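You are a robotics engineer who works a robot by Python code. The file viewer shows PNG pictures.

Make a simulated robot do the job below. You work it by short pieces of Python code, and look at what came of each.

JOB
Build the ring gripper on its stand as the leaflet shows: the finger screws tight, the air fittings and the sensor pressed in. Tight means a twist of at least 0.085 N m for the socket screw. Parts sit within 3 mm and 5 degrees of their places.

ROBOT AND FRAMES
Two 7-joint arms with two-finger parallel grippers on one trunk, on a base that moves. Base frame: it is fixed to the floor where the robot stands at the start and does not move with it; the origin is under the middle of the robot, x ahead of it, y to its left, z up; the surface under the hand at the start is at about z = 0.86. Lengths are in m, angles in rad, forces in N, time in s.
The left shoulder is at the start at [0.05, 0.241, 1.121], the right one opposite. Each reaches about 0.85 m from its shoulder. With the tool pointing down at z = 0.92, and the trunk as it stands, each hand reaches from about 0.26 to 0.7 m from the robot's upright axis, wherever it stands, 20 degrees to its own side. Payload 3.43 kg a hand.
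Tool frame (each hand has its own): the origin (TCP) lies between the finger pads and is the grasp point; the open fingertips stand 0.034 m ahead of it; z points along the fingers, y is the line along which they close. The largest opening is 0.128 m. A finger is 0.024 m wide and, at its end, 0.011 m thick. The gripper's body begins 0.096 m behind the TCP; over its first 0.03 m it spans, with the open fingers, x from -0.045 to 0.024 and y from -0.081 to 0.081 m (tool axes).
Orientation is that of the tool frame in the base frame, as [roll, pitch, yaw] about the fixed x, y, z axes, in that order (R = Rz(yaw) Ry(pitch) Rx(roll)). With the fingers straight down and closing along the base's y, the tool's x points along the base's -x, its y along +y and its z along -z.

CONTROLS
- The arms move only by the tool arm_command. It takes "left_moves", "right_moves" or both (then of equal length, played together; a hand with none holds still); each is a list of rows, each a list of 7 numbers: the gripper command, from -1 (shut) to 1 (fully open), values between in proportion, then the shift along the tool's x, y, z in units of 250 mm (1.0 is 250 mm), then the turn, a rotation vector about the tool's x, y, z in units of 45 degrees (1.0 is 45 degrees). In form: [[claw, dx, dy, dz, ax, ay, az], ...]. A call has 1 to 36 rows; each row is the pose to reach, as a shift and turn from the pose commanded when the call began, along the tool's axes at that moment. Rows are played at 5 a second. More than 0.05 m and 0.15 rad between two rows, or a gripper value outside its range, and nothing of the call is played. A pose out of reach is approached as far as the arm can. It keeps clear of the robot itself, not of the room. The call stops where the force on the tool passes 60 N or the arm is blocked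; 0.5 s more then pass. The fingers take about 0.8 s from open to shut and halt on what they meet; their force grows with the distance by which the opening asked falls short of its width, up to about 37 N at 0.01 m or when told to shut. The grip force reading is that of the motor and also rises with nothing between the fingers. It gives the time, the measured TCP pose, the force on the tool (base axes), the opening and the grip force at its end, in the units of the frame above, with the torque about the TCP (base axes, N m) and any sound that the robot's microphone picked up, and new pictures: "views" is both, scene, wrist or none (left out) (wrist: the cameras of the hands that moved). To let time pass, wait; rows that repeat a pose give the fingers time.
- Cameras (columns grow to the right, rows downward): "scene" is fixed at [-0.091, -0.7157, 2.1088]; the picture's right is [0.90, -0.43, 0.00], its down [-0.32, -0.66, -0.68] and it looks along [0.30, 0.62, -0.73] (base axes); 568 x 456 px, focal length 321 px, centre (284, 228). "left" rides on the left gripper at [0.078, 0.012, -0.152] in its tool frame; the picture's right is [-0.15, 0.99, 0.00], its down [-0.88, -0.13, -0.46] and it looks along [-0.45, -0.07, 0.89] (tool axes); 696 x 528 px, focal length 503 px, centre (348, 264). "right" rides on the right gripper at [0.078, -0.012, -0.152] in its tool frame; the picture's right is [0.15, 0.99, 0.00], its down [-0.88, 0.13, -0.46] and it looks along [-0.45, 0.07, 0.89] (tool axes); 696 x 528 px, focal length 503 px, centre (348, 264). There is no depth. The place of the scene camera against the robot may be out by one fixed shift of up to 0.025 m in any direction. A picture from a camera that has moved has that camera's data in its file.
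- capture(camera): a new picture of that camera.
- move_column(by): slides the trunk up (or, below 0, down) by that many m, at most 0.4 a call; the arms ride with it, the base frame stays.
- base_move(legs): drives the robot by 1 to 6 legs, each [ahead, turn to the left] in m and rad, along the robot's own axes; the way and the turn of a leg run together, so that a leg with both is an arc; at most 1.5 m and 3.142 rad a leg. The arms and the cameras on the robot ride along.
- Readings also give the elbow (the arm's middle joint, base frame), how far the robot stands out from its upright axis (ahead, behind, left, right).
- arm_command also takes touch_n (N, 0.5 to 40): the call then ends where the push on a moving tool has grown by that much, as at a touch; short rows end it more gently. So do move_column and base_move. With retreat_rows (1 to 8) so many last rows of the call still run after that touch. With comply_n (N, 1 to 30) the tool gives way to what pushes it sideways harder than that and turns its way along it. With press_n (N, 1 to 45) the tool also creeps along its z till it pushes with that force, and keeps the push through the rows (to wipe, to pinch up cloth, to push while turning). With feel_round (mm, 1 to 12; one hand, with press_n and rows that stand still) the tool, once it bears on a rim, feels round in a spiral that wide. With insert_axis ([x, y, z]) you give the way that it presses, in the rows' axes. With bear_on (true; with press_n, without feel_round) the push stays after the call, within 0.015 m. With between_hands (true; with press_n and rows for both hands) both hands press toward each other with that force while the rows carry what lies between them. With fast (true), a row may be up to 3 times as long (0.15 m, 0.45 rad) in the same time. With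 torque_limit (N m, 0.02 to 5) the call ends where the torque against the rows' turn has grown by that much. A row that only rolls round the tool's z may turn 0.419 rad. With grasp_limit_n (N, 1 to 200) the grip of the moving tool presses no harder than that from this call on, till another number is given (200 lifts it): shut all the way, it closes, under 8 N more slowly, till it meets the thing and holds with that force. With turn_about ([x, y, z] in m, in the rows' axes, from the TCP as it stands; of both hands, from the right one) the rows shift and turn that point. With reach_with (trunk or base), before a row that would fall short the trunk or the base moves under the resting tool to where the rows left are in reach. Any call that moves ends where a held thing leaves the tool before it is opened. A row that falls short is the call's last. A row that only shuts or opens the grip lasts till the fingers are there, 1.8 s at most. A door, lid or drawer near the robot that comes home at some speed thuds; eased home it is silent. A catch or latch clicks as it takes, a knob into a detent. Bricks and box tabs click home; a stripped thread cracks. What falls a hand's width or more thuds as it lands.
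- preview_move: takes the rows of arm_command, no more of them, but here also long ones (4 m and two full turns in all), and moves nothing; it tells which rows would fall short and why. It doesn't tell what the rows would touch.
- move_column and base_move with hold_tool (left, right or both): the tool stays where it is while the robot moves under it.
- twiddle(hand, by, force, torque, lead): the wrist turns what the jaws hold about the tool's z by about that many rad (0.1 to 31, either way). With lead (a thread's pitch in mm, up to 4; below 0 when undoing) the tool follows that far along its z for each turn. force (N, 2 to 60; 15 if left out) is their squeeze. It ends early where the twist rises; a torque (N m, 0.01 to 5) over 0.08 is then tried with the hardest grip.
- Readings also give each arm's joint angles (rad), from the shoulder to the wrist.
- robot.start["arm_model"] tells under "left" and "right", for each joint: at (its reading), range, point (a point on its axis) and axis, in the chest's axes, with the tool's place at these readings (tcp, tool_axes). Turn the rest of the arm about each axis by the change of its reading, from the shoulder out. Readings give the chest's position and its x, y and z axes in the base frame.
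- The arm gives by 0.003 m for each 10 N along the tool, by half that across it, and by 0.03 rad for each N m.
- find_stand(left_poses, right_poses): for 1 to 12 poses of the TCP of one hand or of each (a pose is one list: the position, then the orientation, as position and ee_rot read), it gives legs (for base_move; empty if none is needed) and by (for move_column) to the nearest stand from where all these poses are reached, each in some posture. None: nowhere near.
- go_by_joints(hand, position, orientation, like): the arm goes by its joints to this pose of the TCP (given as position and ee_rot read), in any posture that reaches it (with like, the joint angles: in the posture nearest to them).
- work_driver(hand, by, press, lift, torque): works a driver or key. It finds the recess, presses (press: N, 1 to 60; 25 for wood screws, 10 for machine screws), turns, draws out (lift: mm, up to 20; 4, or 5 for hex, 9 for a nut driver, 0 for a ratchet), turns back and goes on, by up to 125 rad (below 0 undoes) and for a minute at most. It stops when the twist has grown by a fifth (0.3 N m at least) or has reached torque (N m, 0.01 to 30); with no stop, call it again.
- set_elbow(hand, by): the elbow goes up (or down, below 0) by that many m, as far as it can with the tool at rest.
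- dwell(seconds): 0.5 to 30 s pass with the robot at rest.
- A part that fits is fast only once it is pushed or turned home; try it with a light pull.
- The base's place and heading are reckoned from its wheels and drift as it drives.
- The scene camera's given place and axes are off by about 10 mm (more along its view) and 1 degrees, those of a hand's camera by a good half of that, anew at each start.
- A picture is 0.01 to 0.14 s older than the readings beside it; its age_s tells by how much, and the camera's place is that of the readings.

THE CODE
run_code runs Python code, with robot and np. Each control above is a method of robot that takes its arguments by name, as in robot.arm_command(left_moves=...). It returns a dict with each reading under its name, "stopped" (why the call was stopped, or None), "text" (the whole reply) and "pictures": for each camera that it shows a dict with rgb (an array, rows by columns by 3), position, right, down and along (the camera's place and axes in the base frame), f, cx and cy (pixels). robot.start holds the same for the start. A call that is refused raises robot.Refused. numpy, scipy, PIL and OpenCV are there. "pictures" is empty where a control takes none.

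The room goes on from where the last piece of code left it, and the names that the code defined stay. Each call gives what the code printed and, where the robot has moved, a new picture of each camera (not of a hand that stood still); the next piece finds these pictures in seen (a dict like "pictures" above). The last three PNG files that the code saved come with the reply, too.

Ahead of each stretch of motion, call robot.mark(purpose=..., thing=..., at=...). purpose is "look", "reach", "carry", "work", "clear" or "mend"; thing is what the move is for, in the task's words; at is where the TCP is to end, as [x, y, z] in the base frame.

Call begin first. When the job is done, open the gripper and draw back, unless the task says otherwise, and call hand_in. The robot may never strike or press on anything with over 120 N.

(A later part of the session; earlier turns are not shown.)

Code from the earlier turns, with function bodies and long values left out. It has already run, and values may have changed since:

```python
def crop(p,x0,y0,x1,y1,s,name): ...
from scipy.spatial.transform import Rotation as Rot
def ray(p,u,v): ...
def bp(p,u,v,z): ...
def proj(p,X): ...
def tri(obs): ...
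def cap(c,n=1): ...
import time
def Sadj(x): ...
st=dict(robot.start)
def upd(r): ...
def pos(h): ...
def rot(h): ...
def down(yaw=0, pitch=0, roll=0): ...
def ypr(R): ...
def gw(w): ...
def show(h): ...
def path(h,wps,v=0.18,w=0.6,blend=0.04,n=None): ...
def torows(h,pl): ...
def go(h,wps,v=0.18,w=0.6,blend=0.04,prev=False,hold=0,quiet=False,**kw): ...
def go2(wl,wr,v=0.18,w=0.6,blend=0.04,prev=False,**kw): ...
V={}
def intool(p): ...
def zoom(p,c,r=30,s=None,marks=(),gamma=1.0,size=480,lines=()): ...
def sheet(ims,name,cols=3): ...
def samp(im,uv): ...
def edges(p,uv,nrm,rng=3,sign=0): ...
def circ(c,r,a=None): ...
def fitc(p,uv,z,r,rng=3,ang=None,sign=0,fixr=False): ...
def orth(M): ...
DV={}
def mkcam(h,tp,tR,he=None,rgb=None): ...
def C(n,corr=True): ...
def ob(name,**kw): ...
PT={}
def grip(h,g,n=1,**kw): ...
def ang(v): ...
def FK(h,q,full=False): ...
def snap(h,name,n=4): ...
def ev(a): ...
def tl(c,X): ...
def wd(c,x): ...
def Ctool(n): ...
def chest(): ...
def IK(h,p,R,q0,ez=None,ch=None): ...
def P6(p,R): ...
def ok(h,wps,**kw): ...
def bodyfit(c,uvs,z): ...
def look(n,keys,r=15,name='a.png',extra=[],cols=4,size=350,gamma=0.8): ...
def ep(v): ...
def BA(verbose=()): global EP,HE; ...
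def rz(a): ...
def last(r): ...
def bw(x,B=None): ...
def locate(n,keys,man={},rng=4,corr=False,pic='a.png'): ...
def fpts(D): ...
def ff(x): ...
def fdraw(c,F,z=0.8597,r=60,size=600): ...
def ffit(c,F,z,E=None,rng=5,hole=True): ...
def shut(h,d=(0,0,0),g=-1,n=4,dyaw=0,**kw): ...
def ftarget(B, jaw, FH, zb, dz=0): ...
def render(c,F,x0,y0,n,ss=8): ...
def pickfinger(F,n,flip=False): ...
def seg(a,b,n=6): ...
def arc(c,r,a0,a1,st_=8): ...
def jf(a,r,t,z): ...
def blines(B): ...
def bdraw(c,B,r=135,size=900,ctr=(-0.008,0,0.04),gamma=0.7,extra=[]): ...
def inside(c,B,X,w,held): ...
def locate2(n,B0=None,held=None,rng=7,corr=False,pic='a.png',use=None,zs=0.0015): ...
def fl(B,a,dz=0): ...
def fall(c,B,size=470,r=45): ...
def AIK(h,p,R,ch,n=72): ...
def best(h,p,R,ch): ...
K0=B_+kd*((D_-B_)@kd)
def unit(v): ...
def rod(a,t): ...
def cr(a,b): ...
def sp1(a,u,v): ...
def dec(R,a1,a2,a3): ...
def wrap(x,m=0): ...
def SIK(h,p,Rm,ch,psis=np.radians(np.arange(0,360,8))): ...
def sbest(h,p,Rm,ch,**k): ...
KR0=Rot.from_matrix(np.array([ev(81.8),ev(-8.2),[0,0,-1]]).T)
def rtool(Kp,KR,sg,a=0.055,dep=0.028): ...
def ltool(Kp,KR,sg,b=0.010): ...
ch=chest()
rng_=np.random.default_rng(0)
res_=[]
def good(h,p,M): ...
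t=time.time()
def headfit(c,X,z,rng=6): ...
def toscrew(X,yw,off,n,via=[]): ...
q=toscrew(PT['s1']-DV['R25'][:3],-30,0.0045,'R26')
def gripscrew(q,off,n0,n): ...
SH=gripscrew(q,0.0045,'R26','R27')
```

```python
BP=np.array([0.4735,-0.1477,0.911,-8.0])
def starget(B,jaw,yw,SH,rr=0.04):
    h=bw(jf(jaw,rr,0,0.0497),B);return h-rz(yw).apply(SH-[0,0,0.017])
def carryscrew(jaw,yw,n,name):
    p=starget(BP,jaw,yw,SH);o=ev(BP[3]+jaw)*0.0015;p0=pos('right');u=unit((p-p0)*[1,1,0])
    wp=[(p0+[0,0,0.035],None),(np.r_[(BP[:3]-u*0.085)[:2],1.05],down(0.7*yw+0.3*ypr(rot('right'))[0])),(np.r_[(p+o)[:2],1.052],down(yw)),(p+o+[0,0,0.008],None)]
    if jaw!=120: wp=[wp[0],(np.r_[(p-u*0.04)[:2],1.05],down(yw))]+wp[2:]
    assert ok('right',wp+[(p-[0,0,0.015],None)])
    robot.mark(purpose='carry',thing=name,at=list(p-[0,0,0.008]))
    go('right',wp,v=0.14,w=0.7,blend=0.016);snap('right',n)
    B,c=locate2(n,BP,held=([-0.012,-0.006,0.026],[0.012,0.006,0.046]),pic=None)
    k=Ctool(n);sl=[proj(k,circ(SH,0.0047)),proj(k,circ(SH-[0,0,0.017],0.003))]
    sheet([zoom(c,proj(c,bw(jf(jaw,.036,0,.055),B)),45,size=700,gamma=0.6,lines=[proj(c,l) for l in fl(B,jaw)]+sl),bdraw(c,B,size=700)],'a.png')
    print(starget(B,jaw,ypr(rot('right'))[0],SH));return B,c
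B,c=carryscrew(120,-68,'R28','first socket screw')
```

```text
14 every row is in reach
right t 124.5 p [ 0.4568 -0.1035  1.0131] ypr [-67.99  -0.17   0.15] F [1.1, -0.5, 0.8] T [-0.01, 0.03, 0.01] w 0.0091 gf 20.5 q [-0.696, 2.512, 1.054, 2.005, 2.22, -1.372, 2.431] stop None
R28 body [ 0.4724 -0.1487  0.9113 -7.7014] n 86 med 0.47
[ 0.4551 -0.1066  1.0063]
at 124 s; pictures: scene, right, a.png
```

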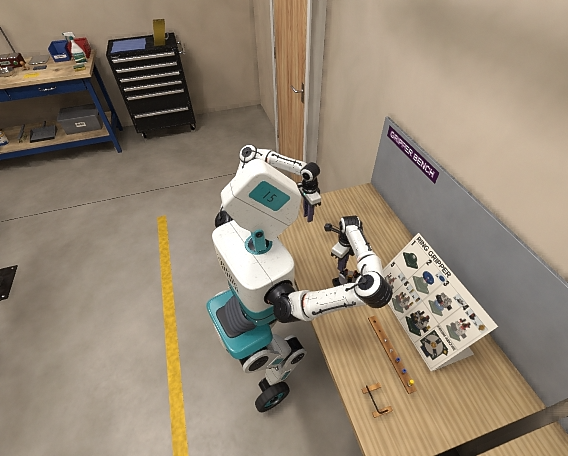

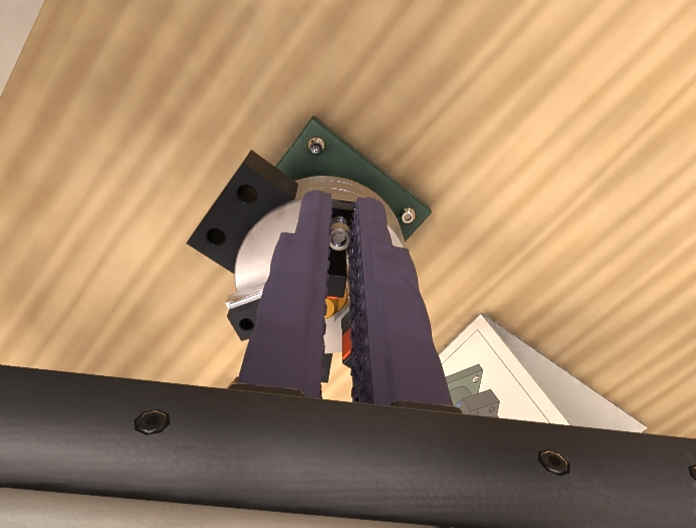

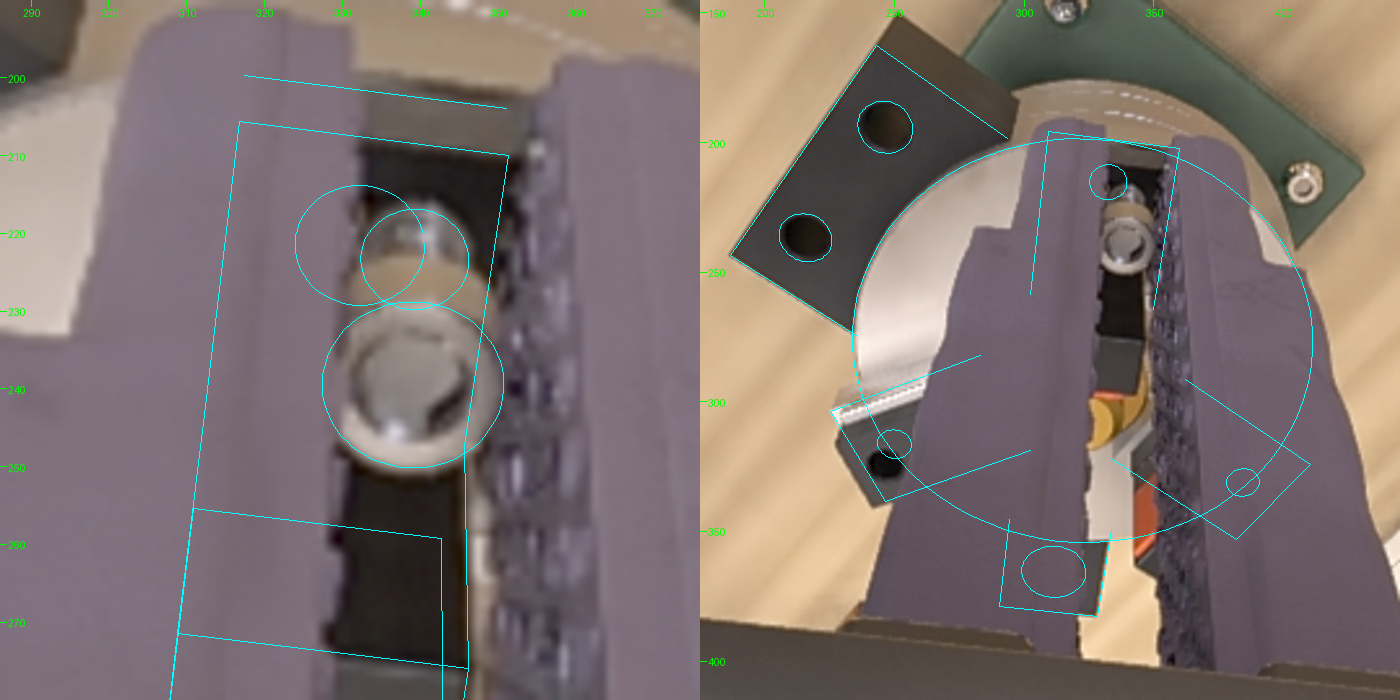

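```python
def sview(n,B,jaw):
    B,c=locate2(n,B,held=([-0.012,-0.006,0.026],[0.012,0.006,0.046]),pic=None)
    k=Ctool(n);sl=[proj(k,circ(SH,0.0047))]
    sheet([zoom(c,proj(c,bw(jf(jaw,.036,0,.055),B)),45,size=700,gamma=0.6,lines=[proj(c,l) for l in fl(B,jaw)]+sl),bdraw(c,B,size=700)],'a.png')
    print('tcp - target',pos('right')-starget(B,jaw,ypr(rot('right'))[0],SH));return B,c
def insertscrew(B,jaw,n,rr=0.04):
    yw=ypr(rot('right'))[0];p=starget(B,jaw,yw,SH,rr)
    go('right',[(p+[0,0,0.004],down(yw)),(p-[0,0,0.015],None)],v=0.011,blend=0.0015,touch_n=4)
    snap('right',n);return sview(n,B,jaw)
B,c=insertscrew(B,120,'R29')
```

```text
right t 127.2 p [ 0.4551 -0.1065  1.0003] ypr [-67.99   0.06  -0.15] F [0.1, -0.3, 0.9] T [-0.01, -0.02, 0.02] w 0.0091 gf 19.8 q [-0.707, 2.512, 1.031, 2.032, 2.199, -1.344, 2.44] stop stopped in row 11 (right hand): the force on the tool changed by as much as was asked; the commanded pose now lies on the row's line, as far along as the tool got
R29 body [ 0.4719 -0.1485  0.9125 -7.652 ] n 81 med 0.36
tcp - target [ 0.0006 -0.0001 -0.0072]
at 127 s; pictures: scene, right, a.png
```

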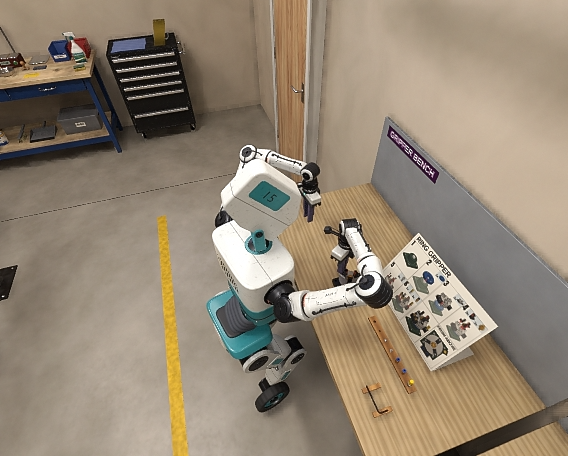

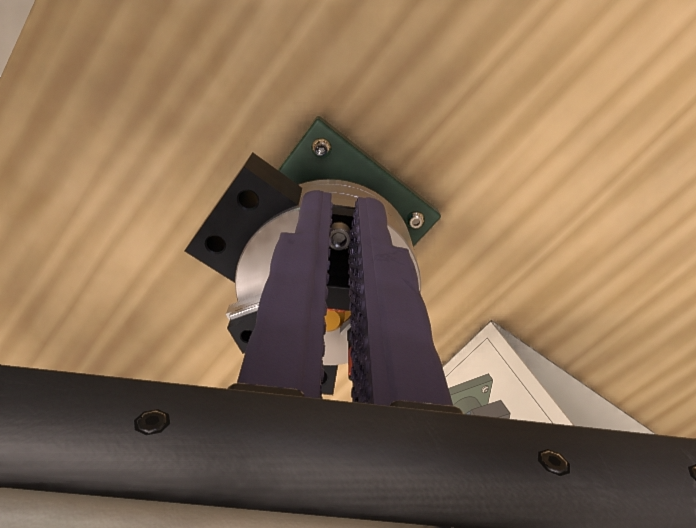

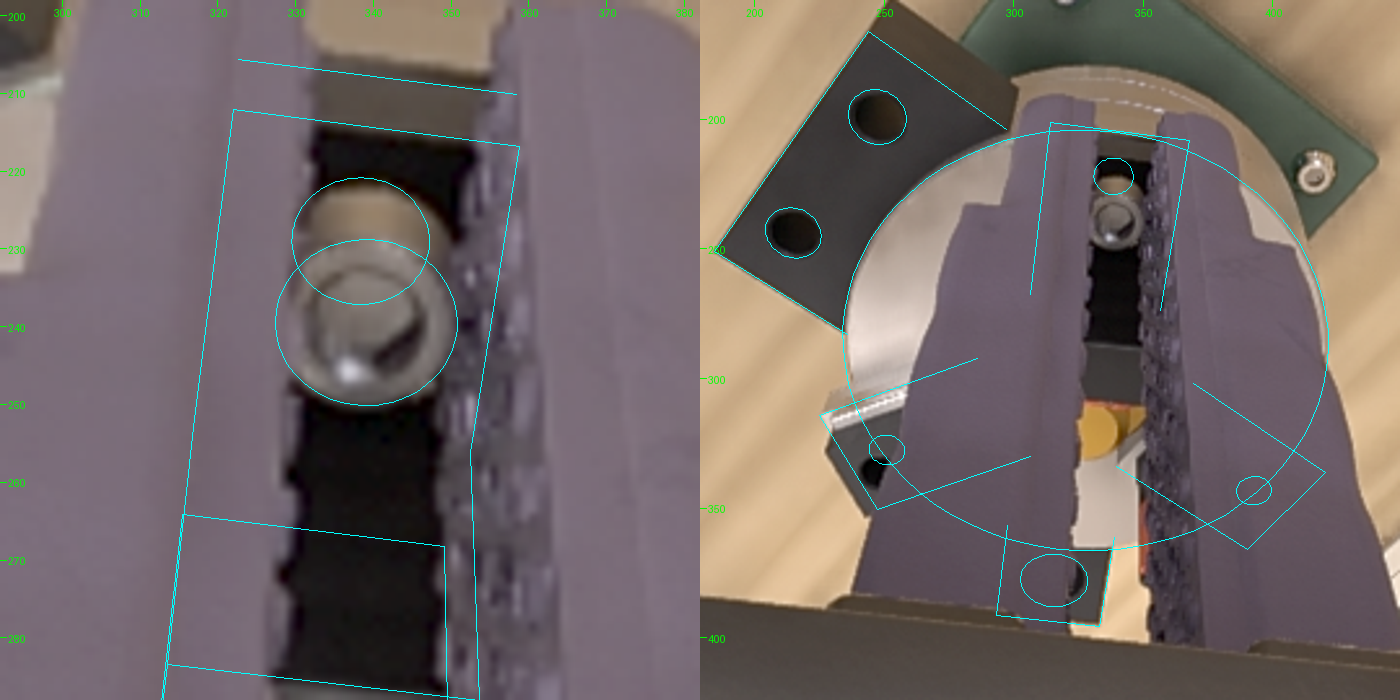

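```python
def release(n,name,B,jaw):
    robot.mark(purpose='clear',thing=name,at=list(pos('right')+[0,0,0.04]))
    grip('right',gw(0.02));snap('right',n);B,c=locate2(n,B,pic=None)
    zoom(c,proj(c,bw(jf(jaw,.038,0,.055),B)),45,size=600,gamma=0.6).save('b.png')
release('R30','first socket screw',B,120)
X=PT['s2']-DV['R25'][:3];robot.mark(purpose='reach',thing='second socket screw',at=list(np.r_[X[:2],0.905]))
q=toscrew(X,-8,-0.005,'R31',via=[(pos('right')+[0,0,0.042],None),([0.464,-0.22,1.04],down(-45))])
```

```text
right t 127.9 p [ 0.4551 -0.1065  1.0003] ypr [-67.99   0.06  -0.15] F [-1.0, 0.0, -0.5] T [0.01, 0.01, 0.01] w 0.0201 gf 0.1 q [-0.707, 2.512, 1.031, 2.032, 2.199, -1.344, 2.44] stop None
R30 body [ 0.4718 -0.1491  0.9111 -7.42  ] n 88 med 0.41
14 every row is in reach
right t 131.9 p [ 0.481  -0.4084  0.9046] ypr [-8.28  0.06  0.03] F [0.2, -0.1, 0.0] T [0.0, -0.01, -0.01] w 0.0231 gf 0.1 q [-0.712, 1.593, 0.824, 1.95, 1.628, -1.669, 0.661] stop None
[ 0.4764 -0.4086  0.8768] 0.004833112750449284 [ 0.0046 -0.0009  0.0278]
at 132 s; pictures: scene, right, b.png, a.png
```

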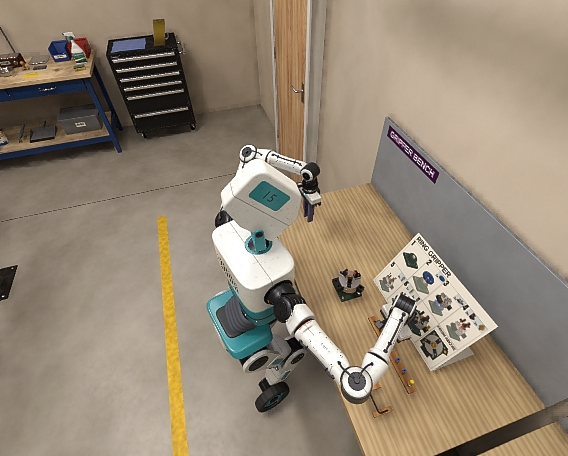

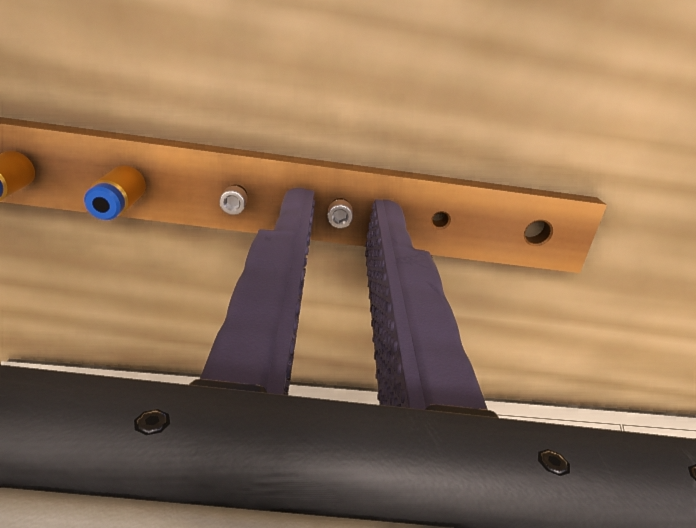

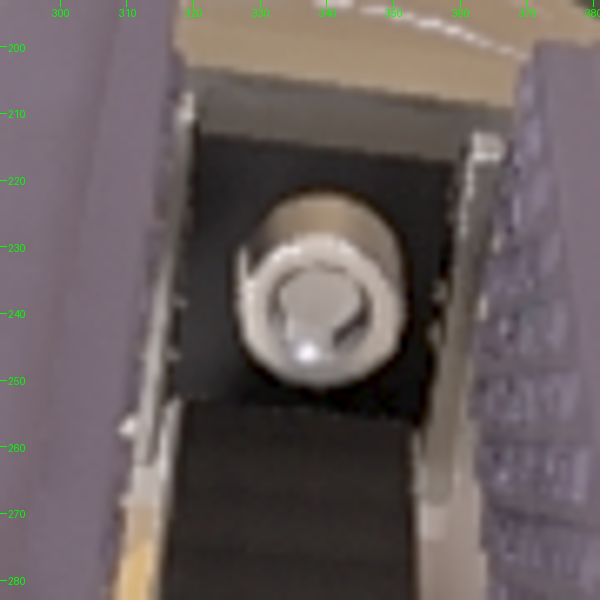

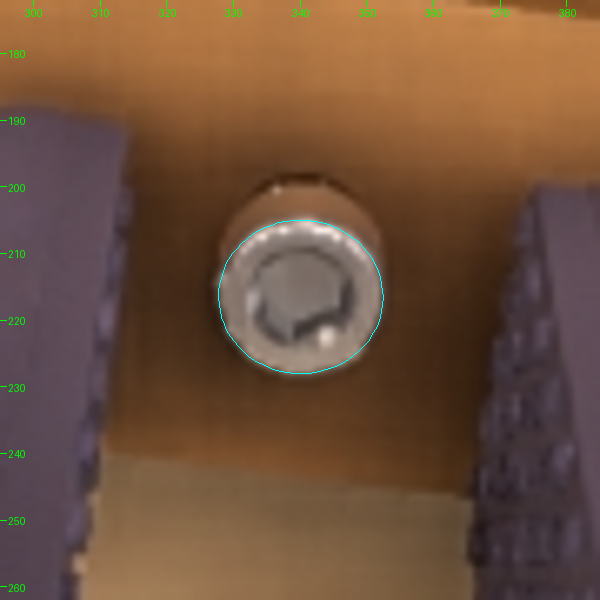

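```python
SH=gripscrew(q,-0.005,'R31','R32')
import shutil;shutil.copy('a.png','b.png')
assert 0.0085<st['right_gripper_width']<0.0105 and SH[0]<-0.0035
BP=np.array([0.4727,-0.1483,0.911,-7.9])
B,c=carryscrew(0,-8,'R33','second socket screw')
```

```text
right t 133.9 p [ 0.4827 -0.4095  0.9029] ypr [-8.28  0.06  0.09] F [-0.5, -0.6, -0.3] T [0.01, -0.01, -0.01] w 0.0087 gf 23.6 q [-0.71, 1.592, 0.824, 1.946, 1.627, -1.669, 0.656] stop None
[-0.0052  0.0001 -0.0274] 0.0047
13 every row is in reach
right t 137.4 p [ 0.5197 -0.1541  1.0153] ypr [-7.88 -0.   -0.26] F [-0.1, -0.3, -0.9] T [0.01, 0.02, 0.02] w 0.0087 gf 24.1 q [-0.833, 2.403, 1.107, 1.826, 2.093, -1.52, 1.201] stop None
R33 body [ 0.4736 -0.1487  0.9098 -7.7105] n 97 med 0.19
[ 0.5184 -0.1549  1.0039]
at 137 s; pictures: scene, right, b.png, a.png
```

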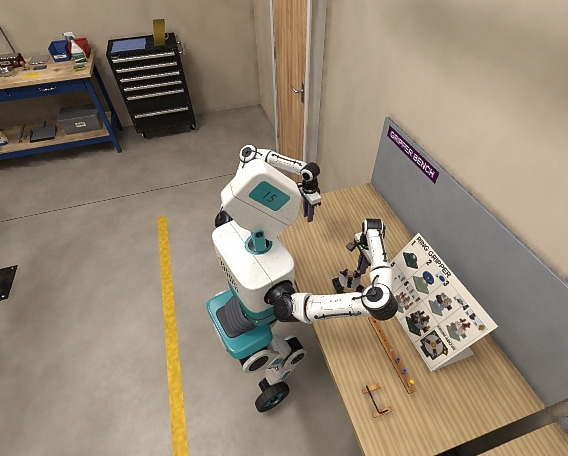

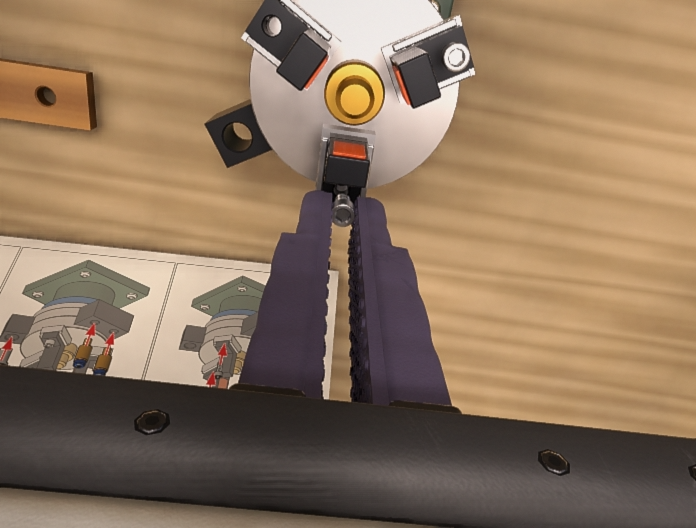

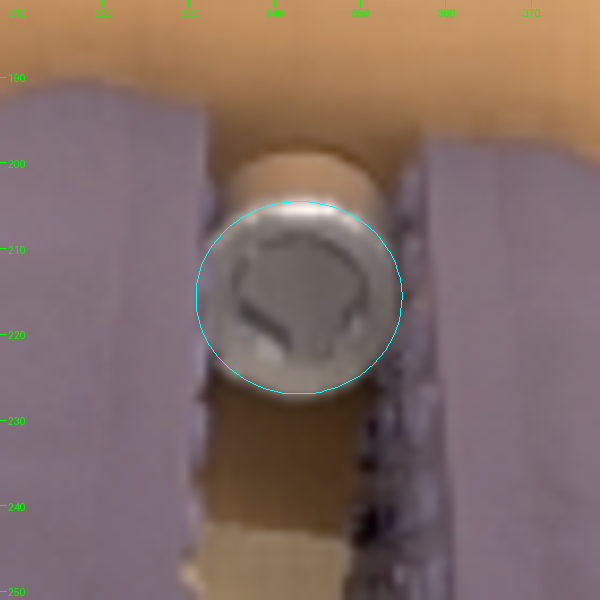

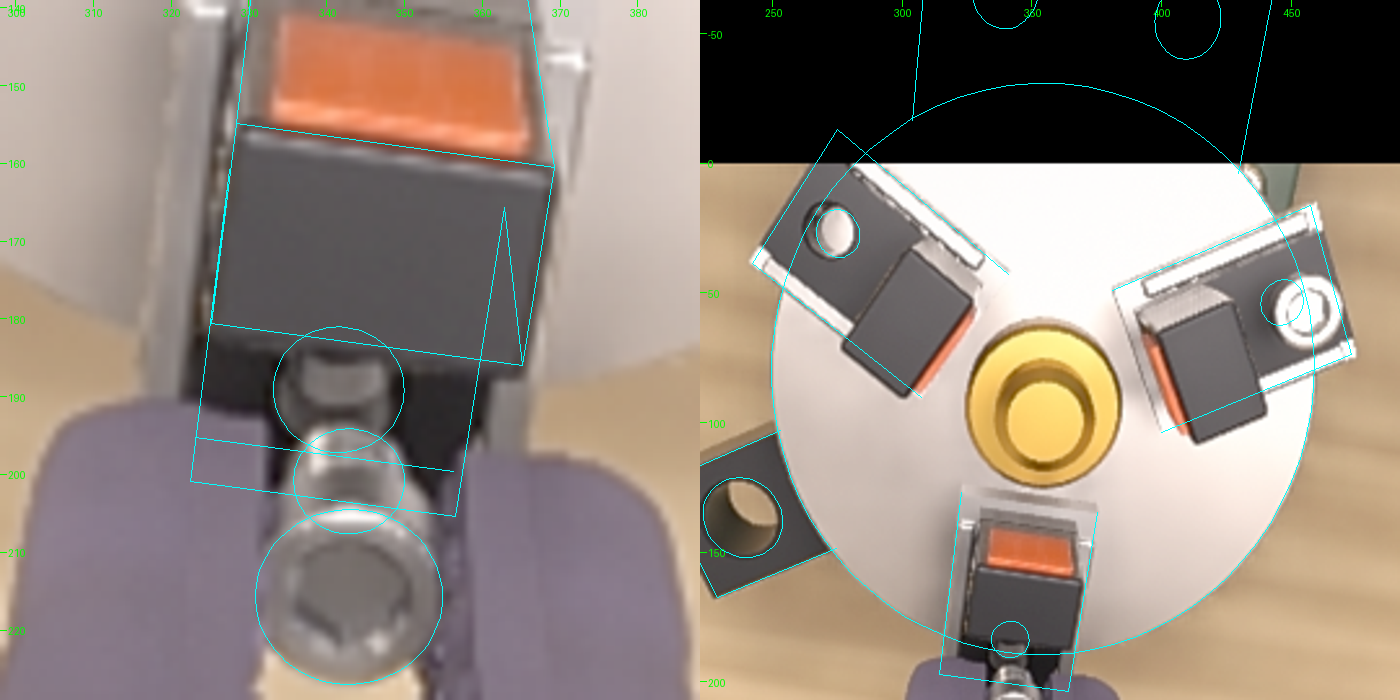

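```python
B,c=insertscrew(B,0,'R34',0.0402)
```

```text
right t 140.1 p [ 0.5167 -0.1547  0.9987] ypr [-7.83  0.23  0.32] F [2.5, 2.0, -0.1] T [0.05, -0.01, -0.01] w 0.0087 gf 23.6 q [-0.845, 2.381, 1.084, 1.868, 2.066, -1.473, 1.213] stop stopped in row 11 (right hand): the force on the tool changed by as much as was asked; the commanded pose now lies on the row's line, as far along as the tool got
R34 body [ 0.4726 -0.1483  0.9103 -8.0094] n 91 med 0.2
tcp - target [-0.0006 -0.     -0.0056]
at 140 s; pictures: scene, right, a.png
```

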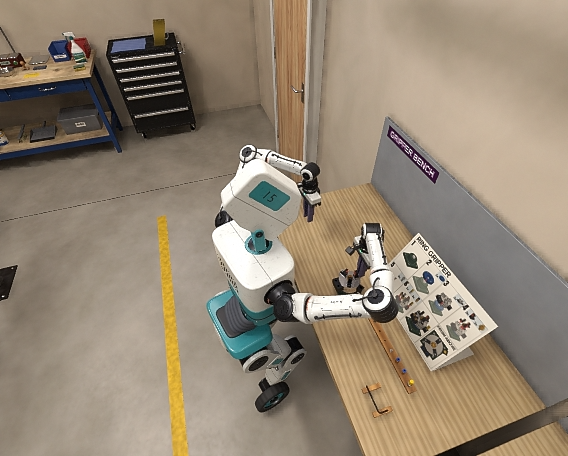

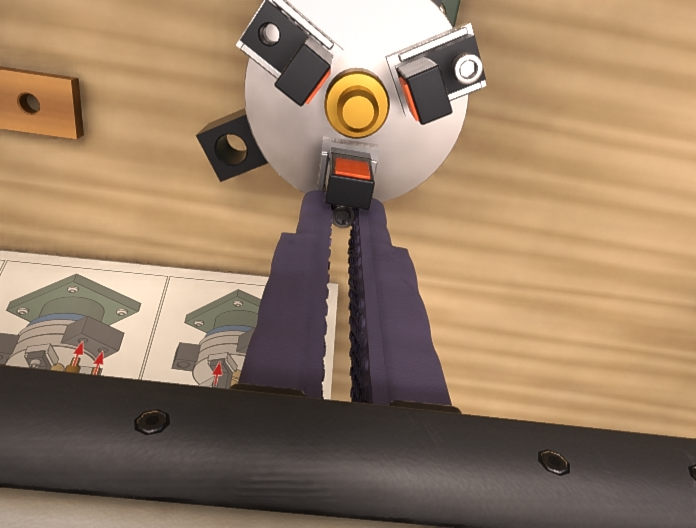

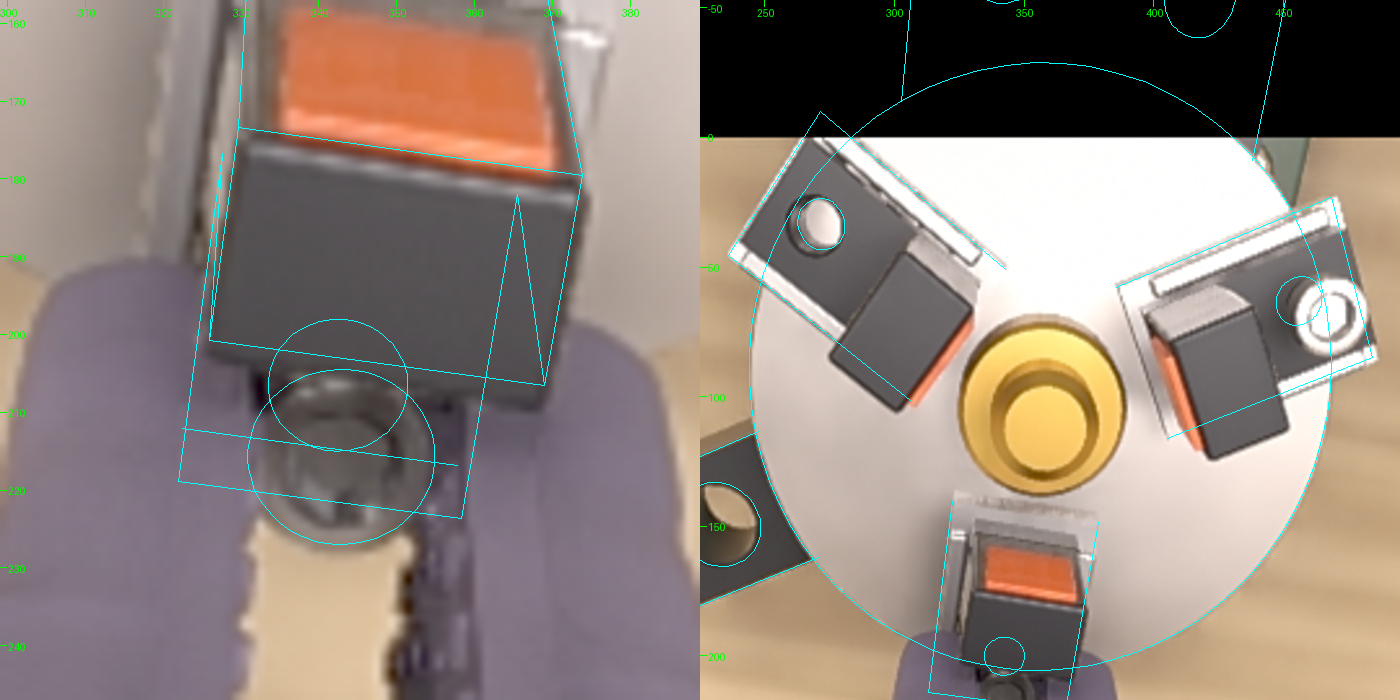

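```python
release('R35','second socket screw',B,0)
X=PT['s3']+[-0.0003,0,0];robot.mark(purpose='reach',thing='third socket screw',at=list(np.r_[X[:2],0.905]))
q=toscrew(X,22,0.005,'R36',via=[(pos('right')+[0.002,0,0.042],None),([0.508,-0.22,1.035],down(0))])
```

```text
right t 140.9 p [ 0.5165 -0.1557  0.999 ] ypr [-7.83  0.23  0.32] F [0.8, 0.1, -1.3] T [0.0, 0.02, 0.01] w 0.0196 gf 0.0 q [-0.845, 2.379, 1.084, 1.869, 2.066, -1.475, 1.213] stop None
R35 body [ 0.4731 -0.1481  0.9108 -8.0929] n 87 med 0.22
13 every row is in reach
right t 144.9 p [ 0.4664 -0.4523  0.9053] ypr [22.04 -0.17  0.15] F [0.4, 0.3, -0.5] T [-0.05, 0.0, 0.01] w 0.0225 gf 0.1 q [-0.689, 1.459, 0.887, 1.911, 1.557, -1.785, -0.003] stop None
[ 0.4729 -0.4499  0.8768] 0.004764609000653128 [-0.007  -0.0003  0.0285]
at 145 s; pictures: scene, right, b.png, a.png
```

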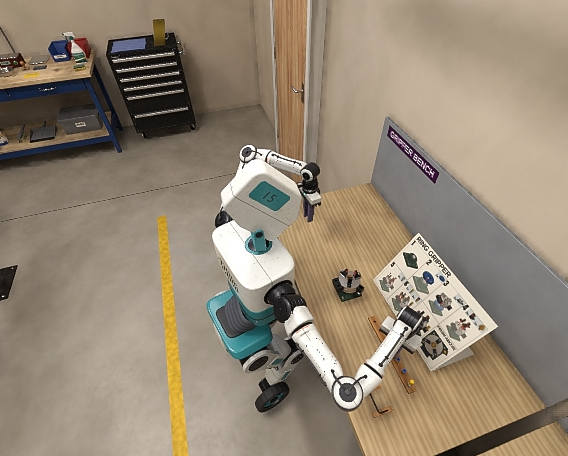

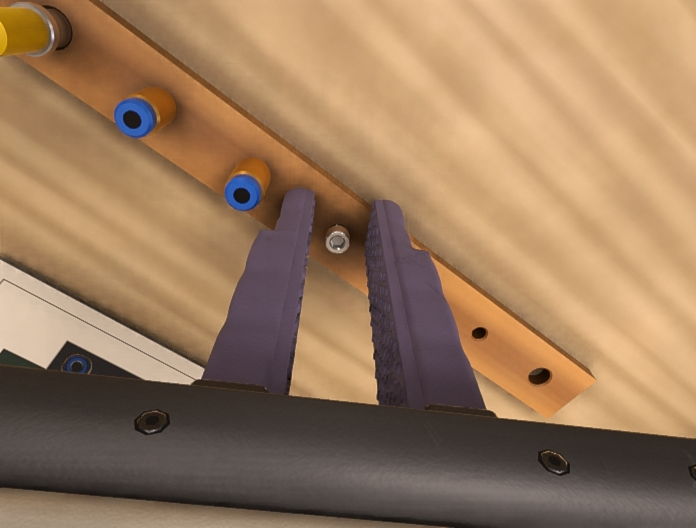

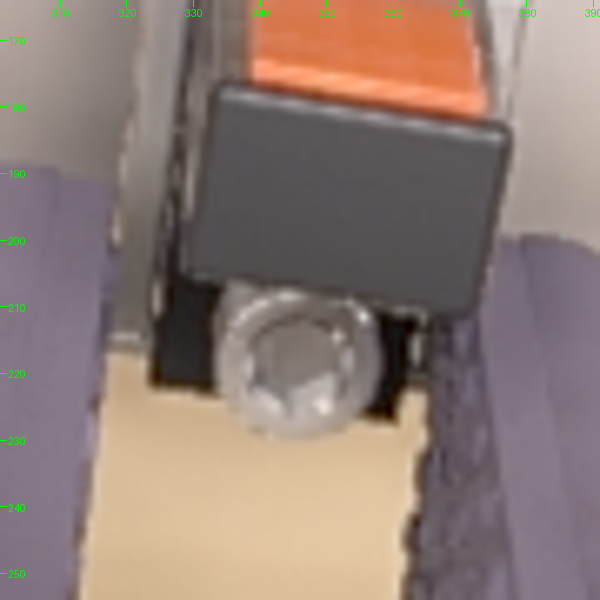

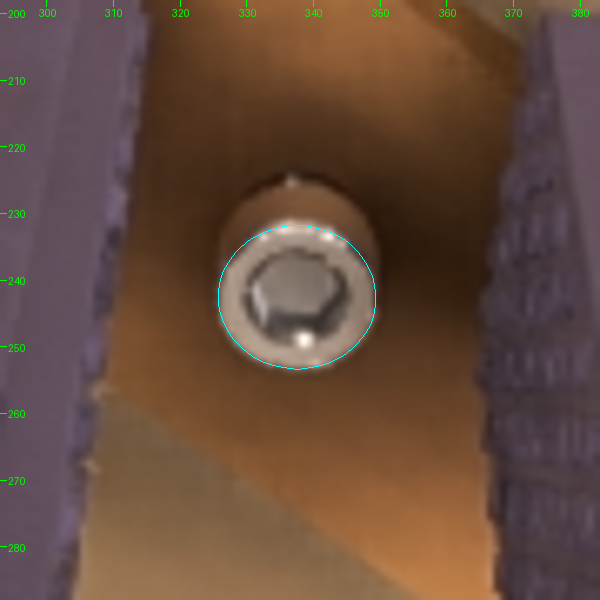

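```python
SH=gripscrew(q,0.0052,'R36','R37')
shutil.copy('a.png','b.png')
assert 0.0082<st['right_gripper_width']<0.0105 and SH[0]>0.0035
B,c=carryscrew(-120,52,'R38','third socket screw')
```

```text
right t 147.0 p [ 0.4679 -0.4508  0.9051] ypr [22.04 -0.17  0.15] F [-1.2, 0.0, -0.7] T [-0.01, -0.04, 0.0] w 0.0091 gf 23.9 q [-0.689, 1.47, 0.881, 1.908, 1.56, -1.778, 0.0] stop None
[ 0.0044  0.0001 -0.0283] 0.0047
13 every row is in reach
right t 150.6 p [ 0.4453 -0.1828  1.014 ] ypr [51.77 -0.4  -0.21] F [0.5, 0.5, -0.4] T [0.0, 0.02, -0.04] w 0.0091 gf 23.6 q [-0.733, 2.211, 1.131, 2.121, 2.107, -1.564, 0.291] stop None
R38 body [ 0.4727 -0.148   0.9136 -8.3832] n 105 med 0.35
[ 0.4452 -0.1829  1.0086]
at 151 s; pictures: scene, right, b.png, a.png
```

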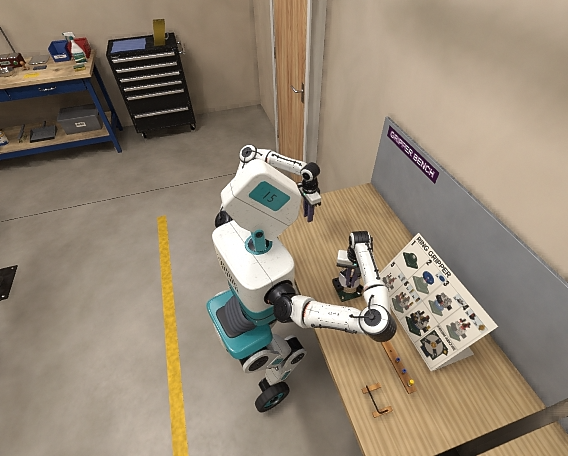

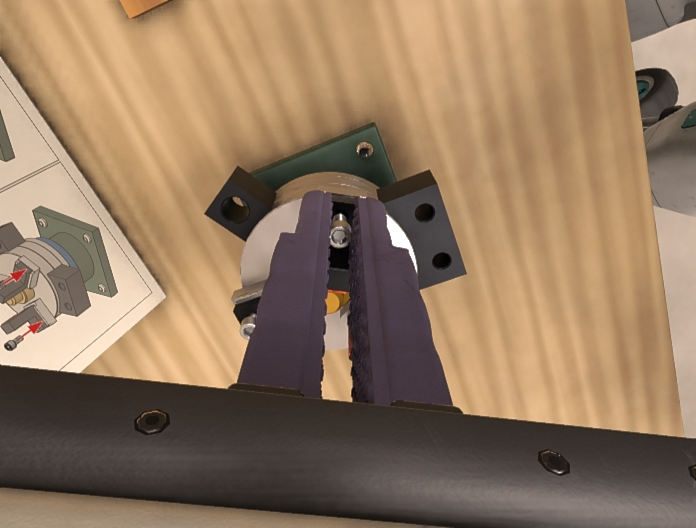

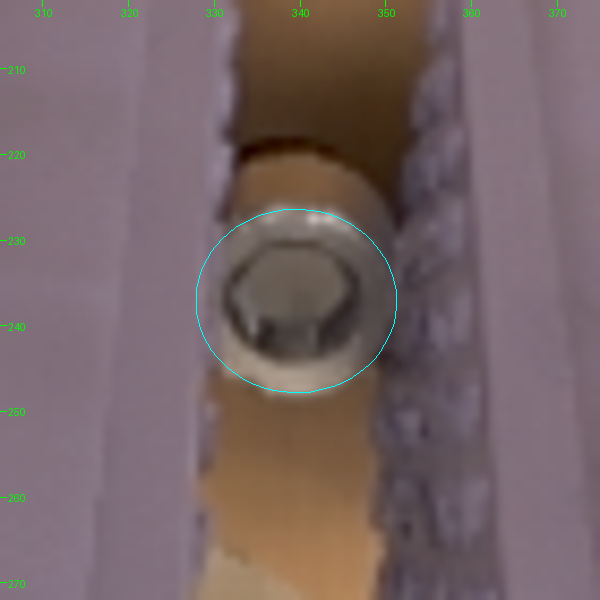

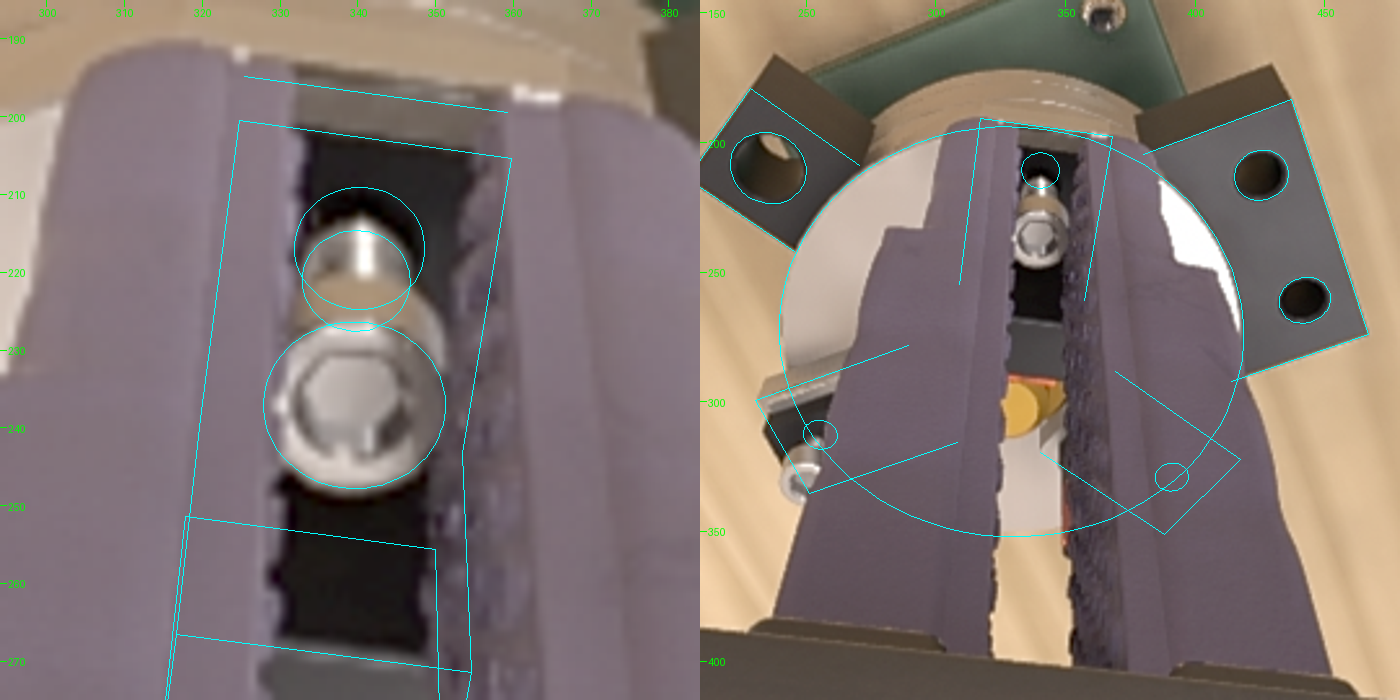

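```python
B,c=insertscrew(B,-120,'R39',0.040)
```

```text
right t 152.9 p [ 0.445  -0.1836  0.9997] ypr [51.83  0.23 -0.03] F [0.8, -0.4, -0.3] T [0.06, -0.02, -0.02] w 0.0085 gf 21.5 q [-0.747, 2.19, 1.11, 2.149, 2.073, -1.529, 0.295] stop stopped in row 9 (right hand): the force on the tool changed by as much as was asked; the commanded pose now lies on the row's line, as far along as the tool got
R39 body [ 0.4727 -0.1472  0.9129 -7.4217] n 100 med 0.34
tcp - target [-0.0007 -0.0011 -0.0082]
at 153 s; pictures: scene, right, a.png
```

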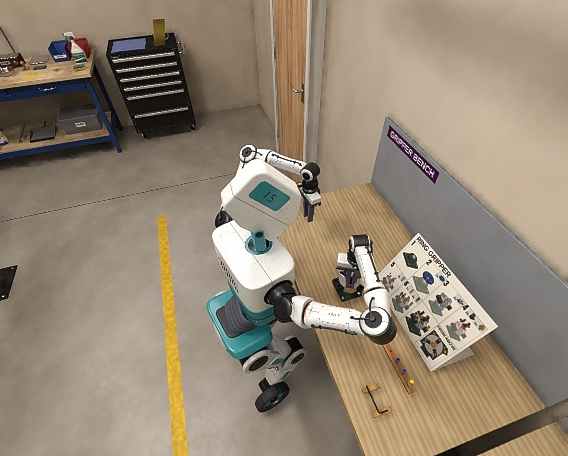

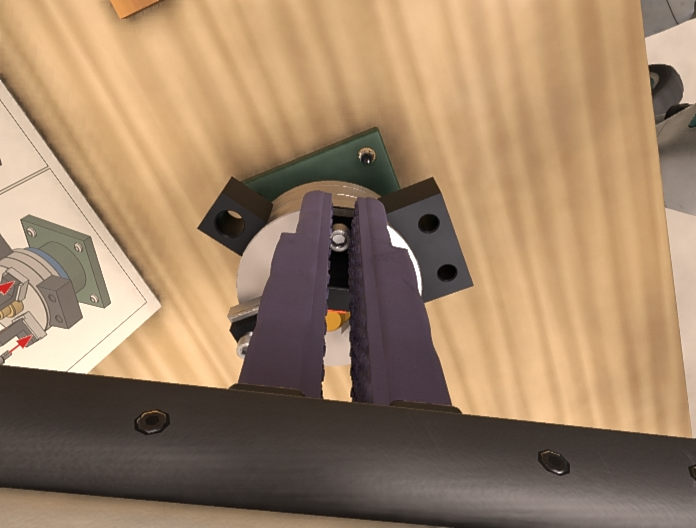

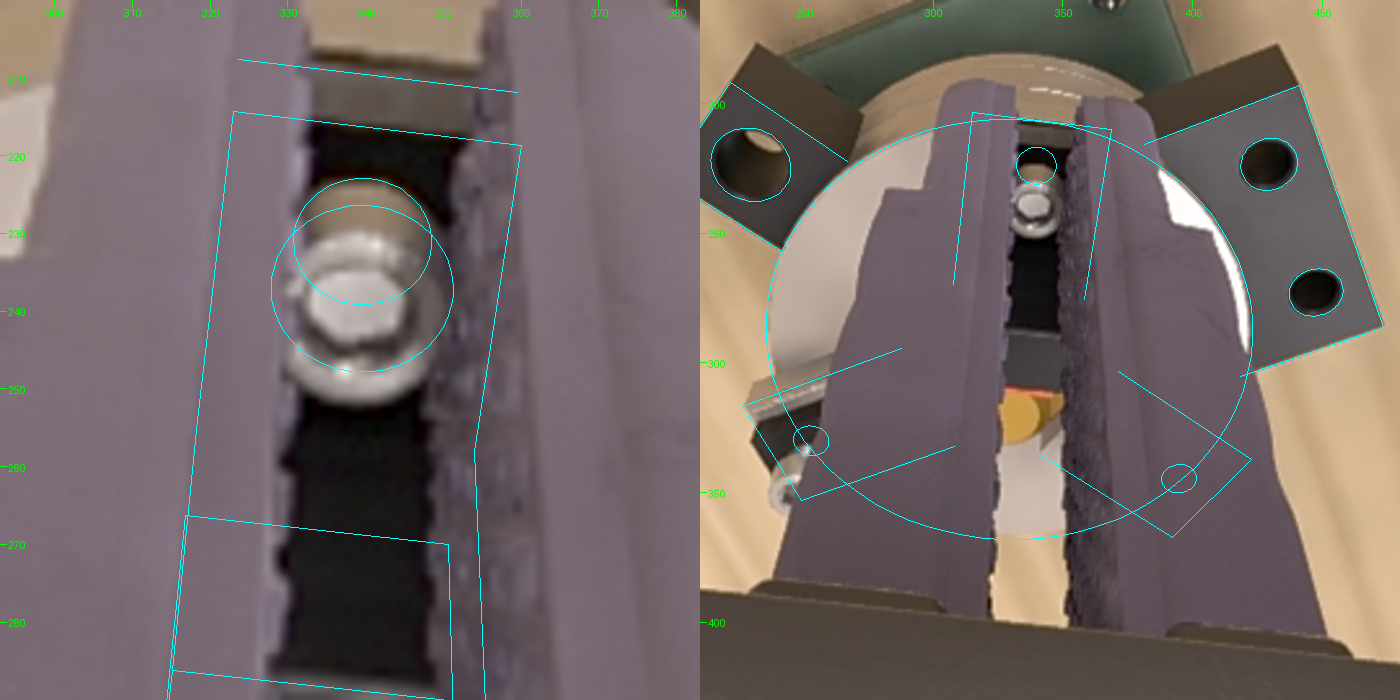

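```python
tg,M=rtool(K0,KR0,-1,a=0.053,dep=0.0295);Rk=Rot.from_matrix(M);print(tg,ypr(Rk))
wp=[(pos('right')+[0,0,0.042],None),([0.42,-0.26,1.035],down(58)),(tg+[0,0,0.035],Rk,gw(0.022)),(tg,None)]
if ok('right',wp):
    release('R40','third socket screw',B,-120)
    robot.mark(purpose='reach',thing='hex key',at=list(tg))
    go('right',wp,v=0.15,blend=0.018);snap('right','R41');c=C('R41')
    def klines(Kp,KR): M=KR.as_matrix();return [np.array([Kp+M[:,1]*0.034,Kp,Kp+M[:,0]*0.0914])]
    zoom(c,(348,200),140,size=900,lines=[proj(c,l) for l in klines(K0,KR0)],marks=proj(c,[PT['rest1a'],PT['rest1b']])).save('a.png')
```

```text
[ 0.3103 -0.5496  0.8975] [81.8 -0.   0. ]
16 right hand would fall short: row 9, 10, 11, 12, 13 (row 9: joint 1, 6 at its end (1 is at the shoulder); short by 0.023 m and 0.035 rad; another posture of the arm reaches the last pose; with reach_with the robot looks for a place from which the rows are in reach)
at 153 s; pictures: scene
```

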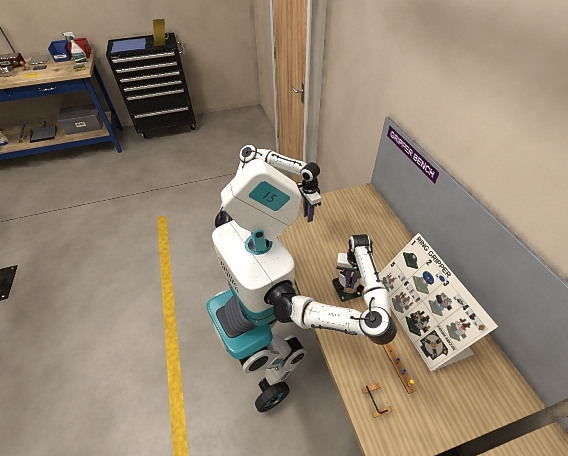

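```python
ch=(chest()[0],rz(-20))
o=[a for a in SIK('right',tg,M,ch) if a[0]>0.1];print(len(o),[a[1].round(2) for a in o[::3]])
assert len(o)>3
release('R40','third socket screw',B,-120)
go('right',[(pos('right')+[-0.001,-0.001,0.045],None)],v=0.1);snap('right','R41')
robot.mark(purpose='reach',thing='hex key',at=list(tg))
r=upd(robot.base_move(legs=[[0,np.radians(-26.5)]]));print(st['robot x, y, heading'],r['stopped']);show('right');show('left')
snap('right','R42');snap('left','L30')
wp=[(tg+[0,0,0.035],Rk,gw(0.022)),(tg,None)]
ok('right',wp)
zoom(V['R41'],(340,220),110,size=700,gamma=0.7).save('a.png')
```

```text
7 [array([-0.42,  2.45, -0.12,  1.8 ,  2.4 , -0.9 , -1.71]), array([-0.43,  2.13,  0.16,  1.8 ,  2.02, -1.17, -1.47]), array([-0.79,  1.84,  0.76,  1.8 ,  1.74, -1.48, -1.37])]
right t 153.7 p [ 0.445  -0.1836  0.9997] ypr [51.83  0.23 -0.03] F [0.2, -0.5, 0.3] T [-0.01, -0.03, 0.01] w 0.0196 gf 0.0 q [-0.749, 2.19, 1.11, 2.149, 2.073, -1.529, 0.295] stop None
R40 body [ 0.4726 -0.1472  0.9128 -7.3711] n 75 med 0.28
right t 154.9 p [ 0.4435 -0.1853  1.0447] ypr [51.83  0.34 -0.03] F [-0.3, -0.1, 0.2] T [0.03, -0.01, 0.0] w 0.0196 gf 0.0 q [-0.665, 2.213, 1.147, 2.073, 2.173, -1.621, 0.262] stop None
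[0.074, -0.001, -0.345] None
right t 157.0 p [ 0.3211 -0.3319  1.0453] ypr [25.13  0.23 -0.03] F [0.2, 0.2, 0.3] T [-0.01, -0.01, 0.01] w 0.0196 gf 0.0 q [-0.667, 2.215, 1.145, 2.072, 2.171, -1.62, 0.26] stop None
left t 157.0 p [ 0.4905 -0.0067  1.0544] ypr [-27.36   0.06   0.03] F [-0.1, 0.7, -0.4] T [-0.02, 0.04, -0.03] w 0.0268 gf 0.1 q [2.208, 0.616, -1.74, 1.819, 2.119, -1.651, 1.049] stop None
12 every row is in reach
at 157 s; pictures: scene, right, left, b.png, a.png
```

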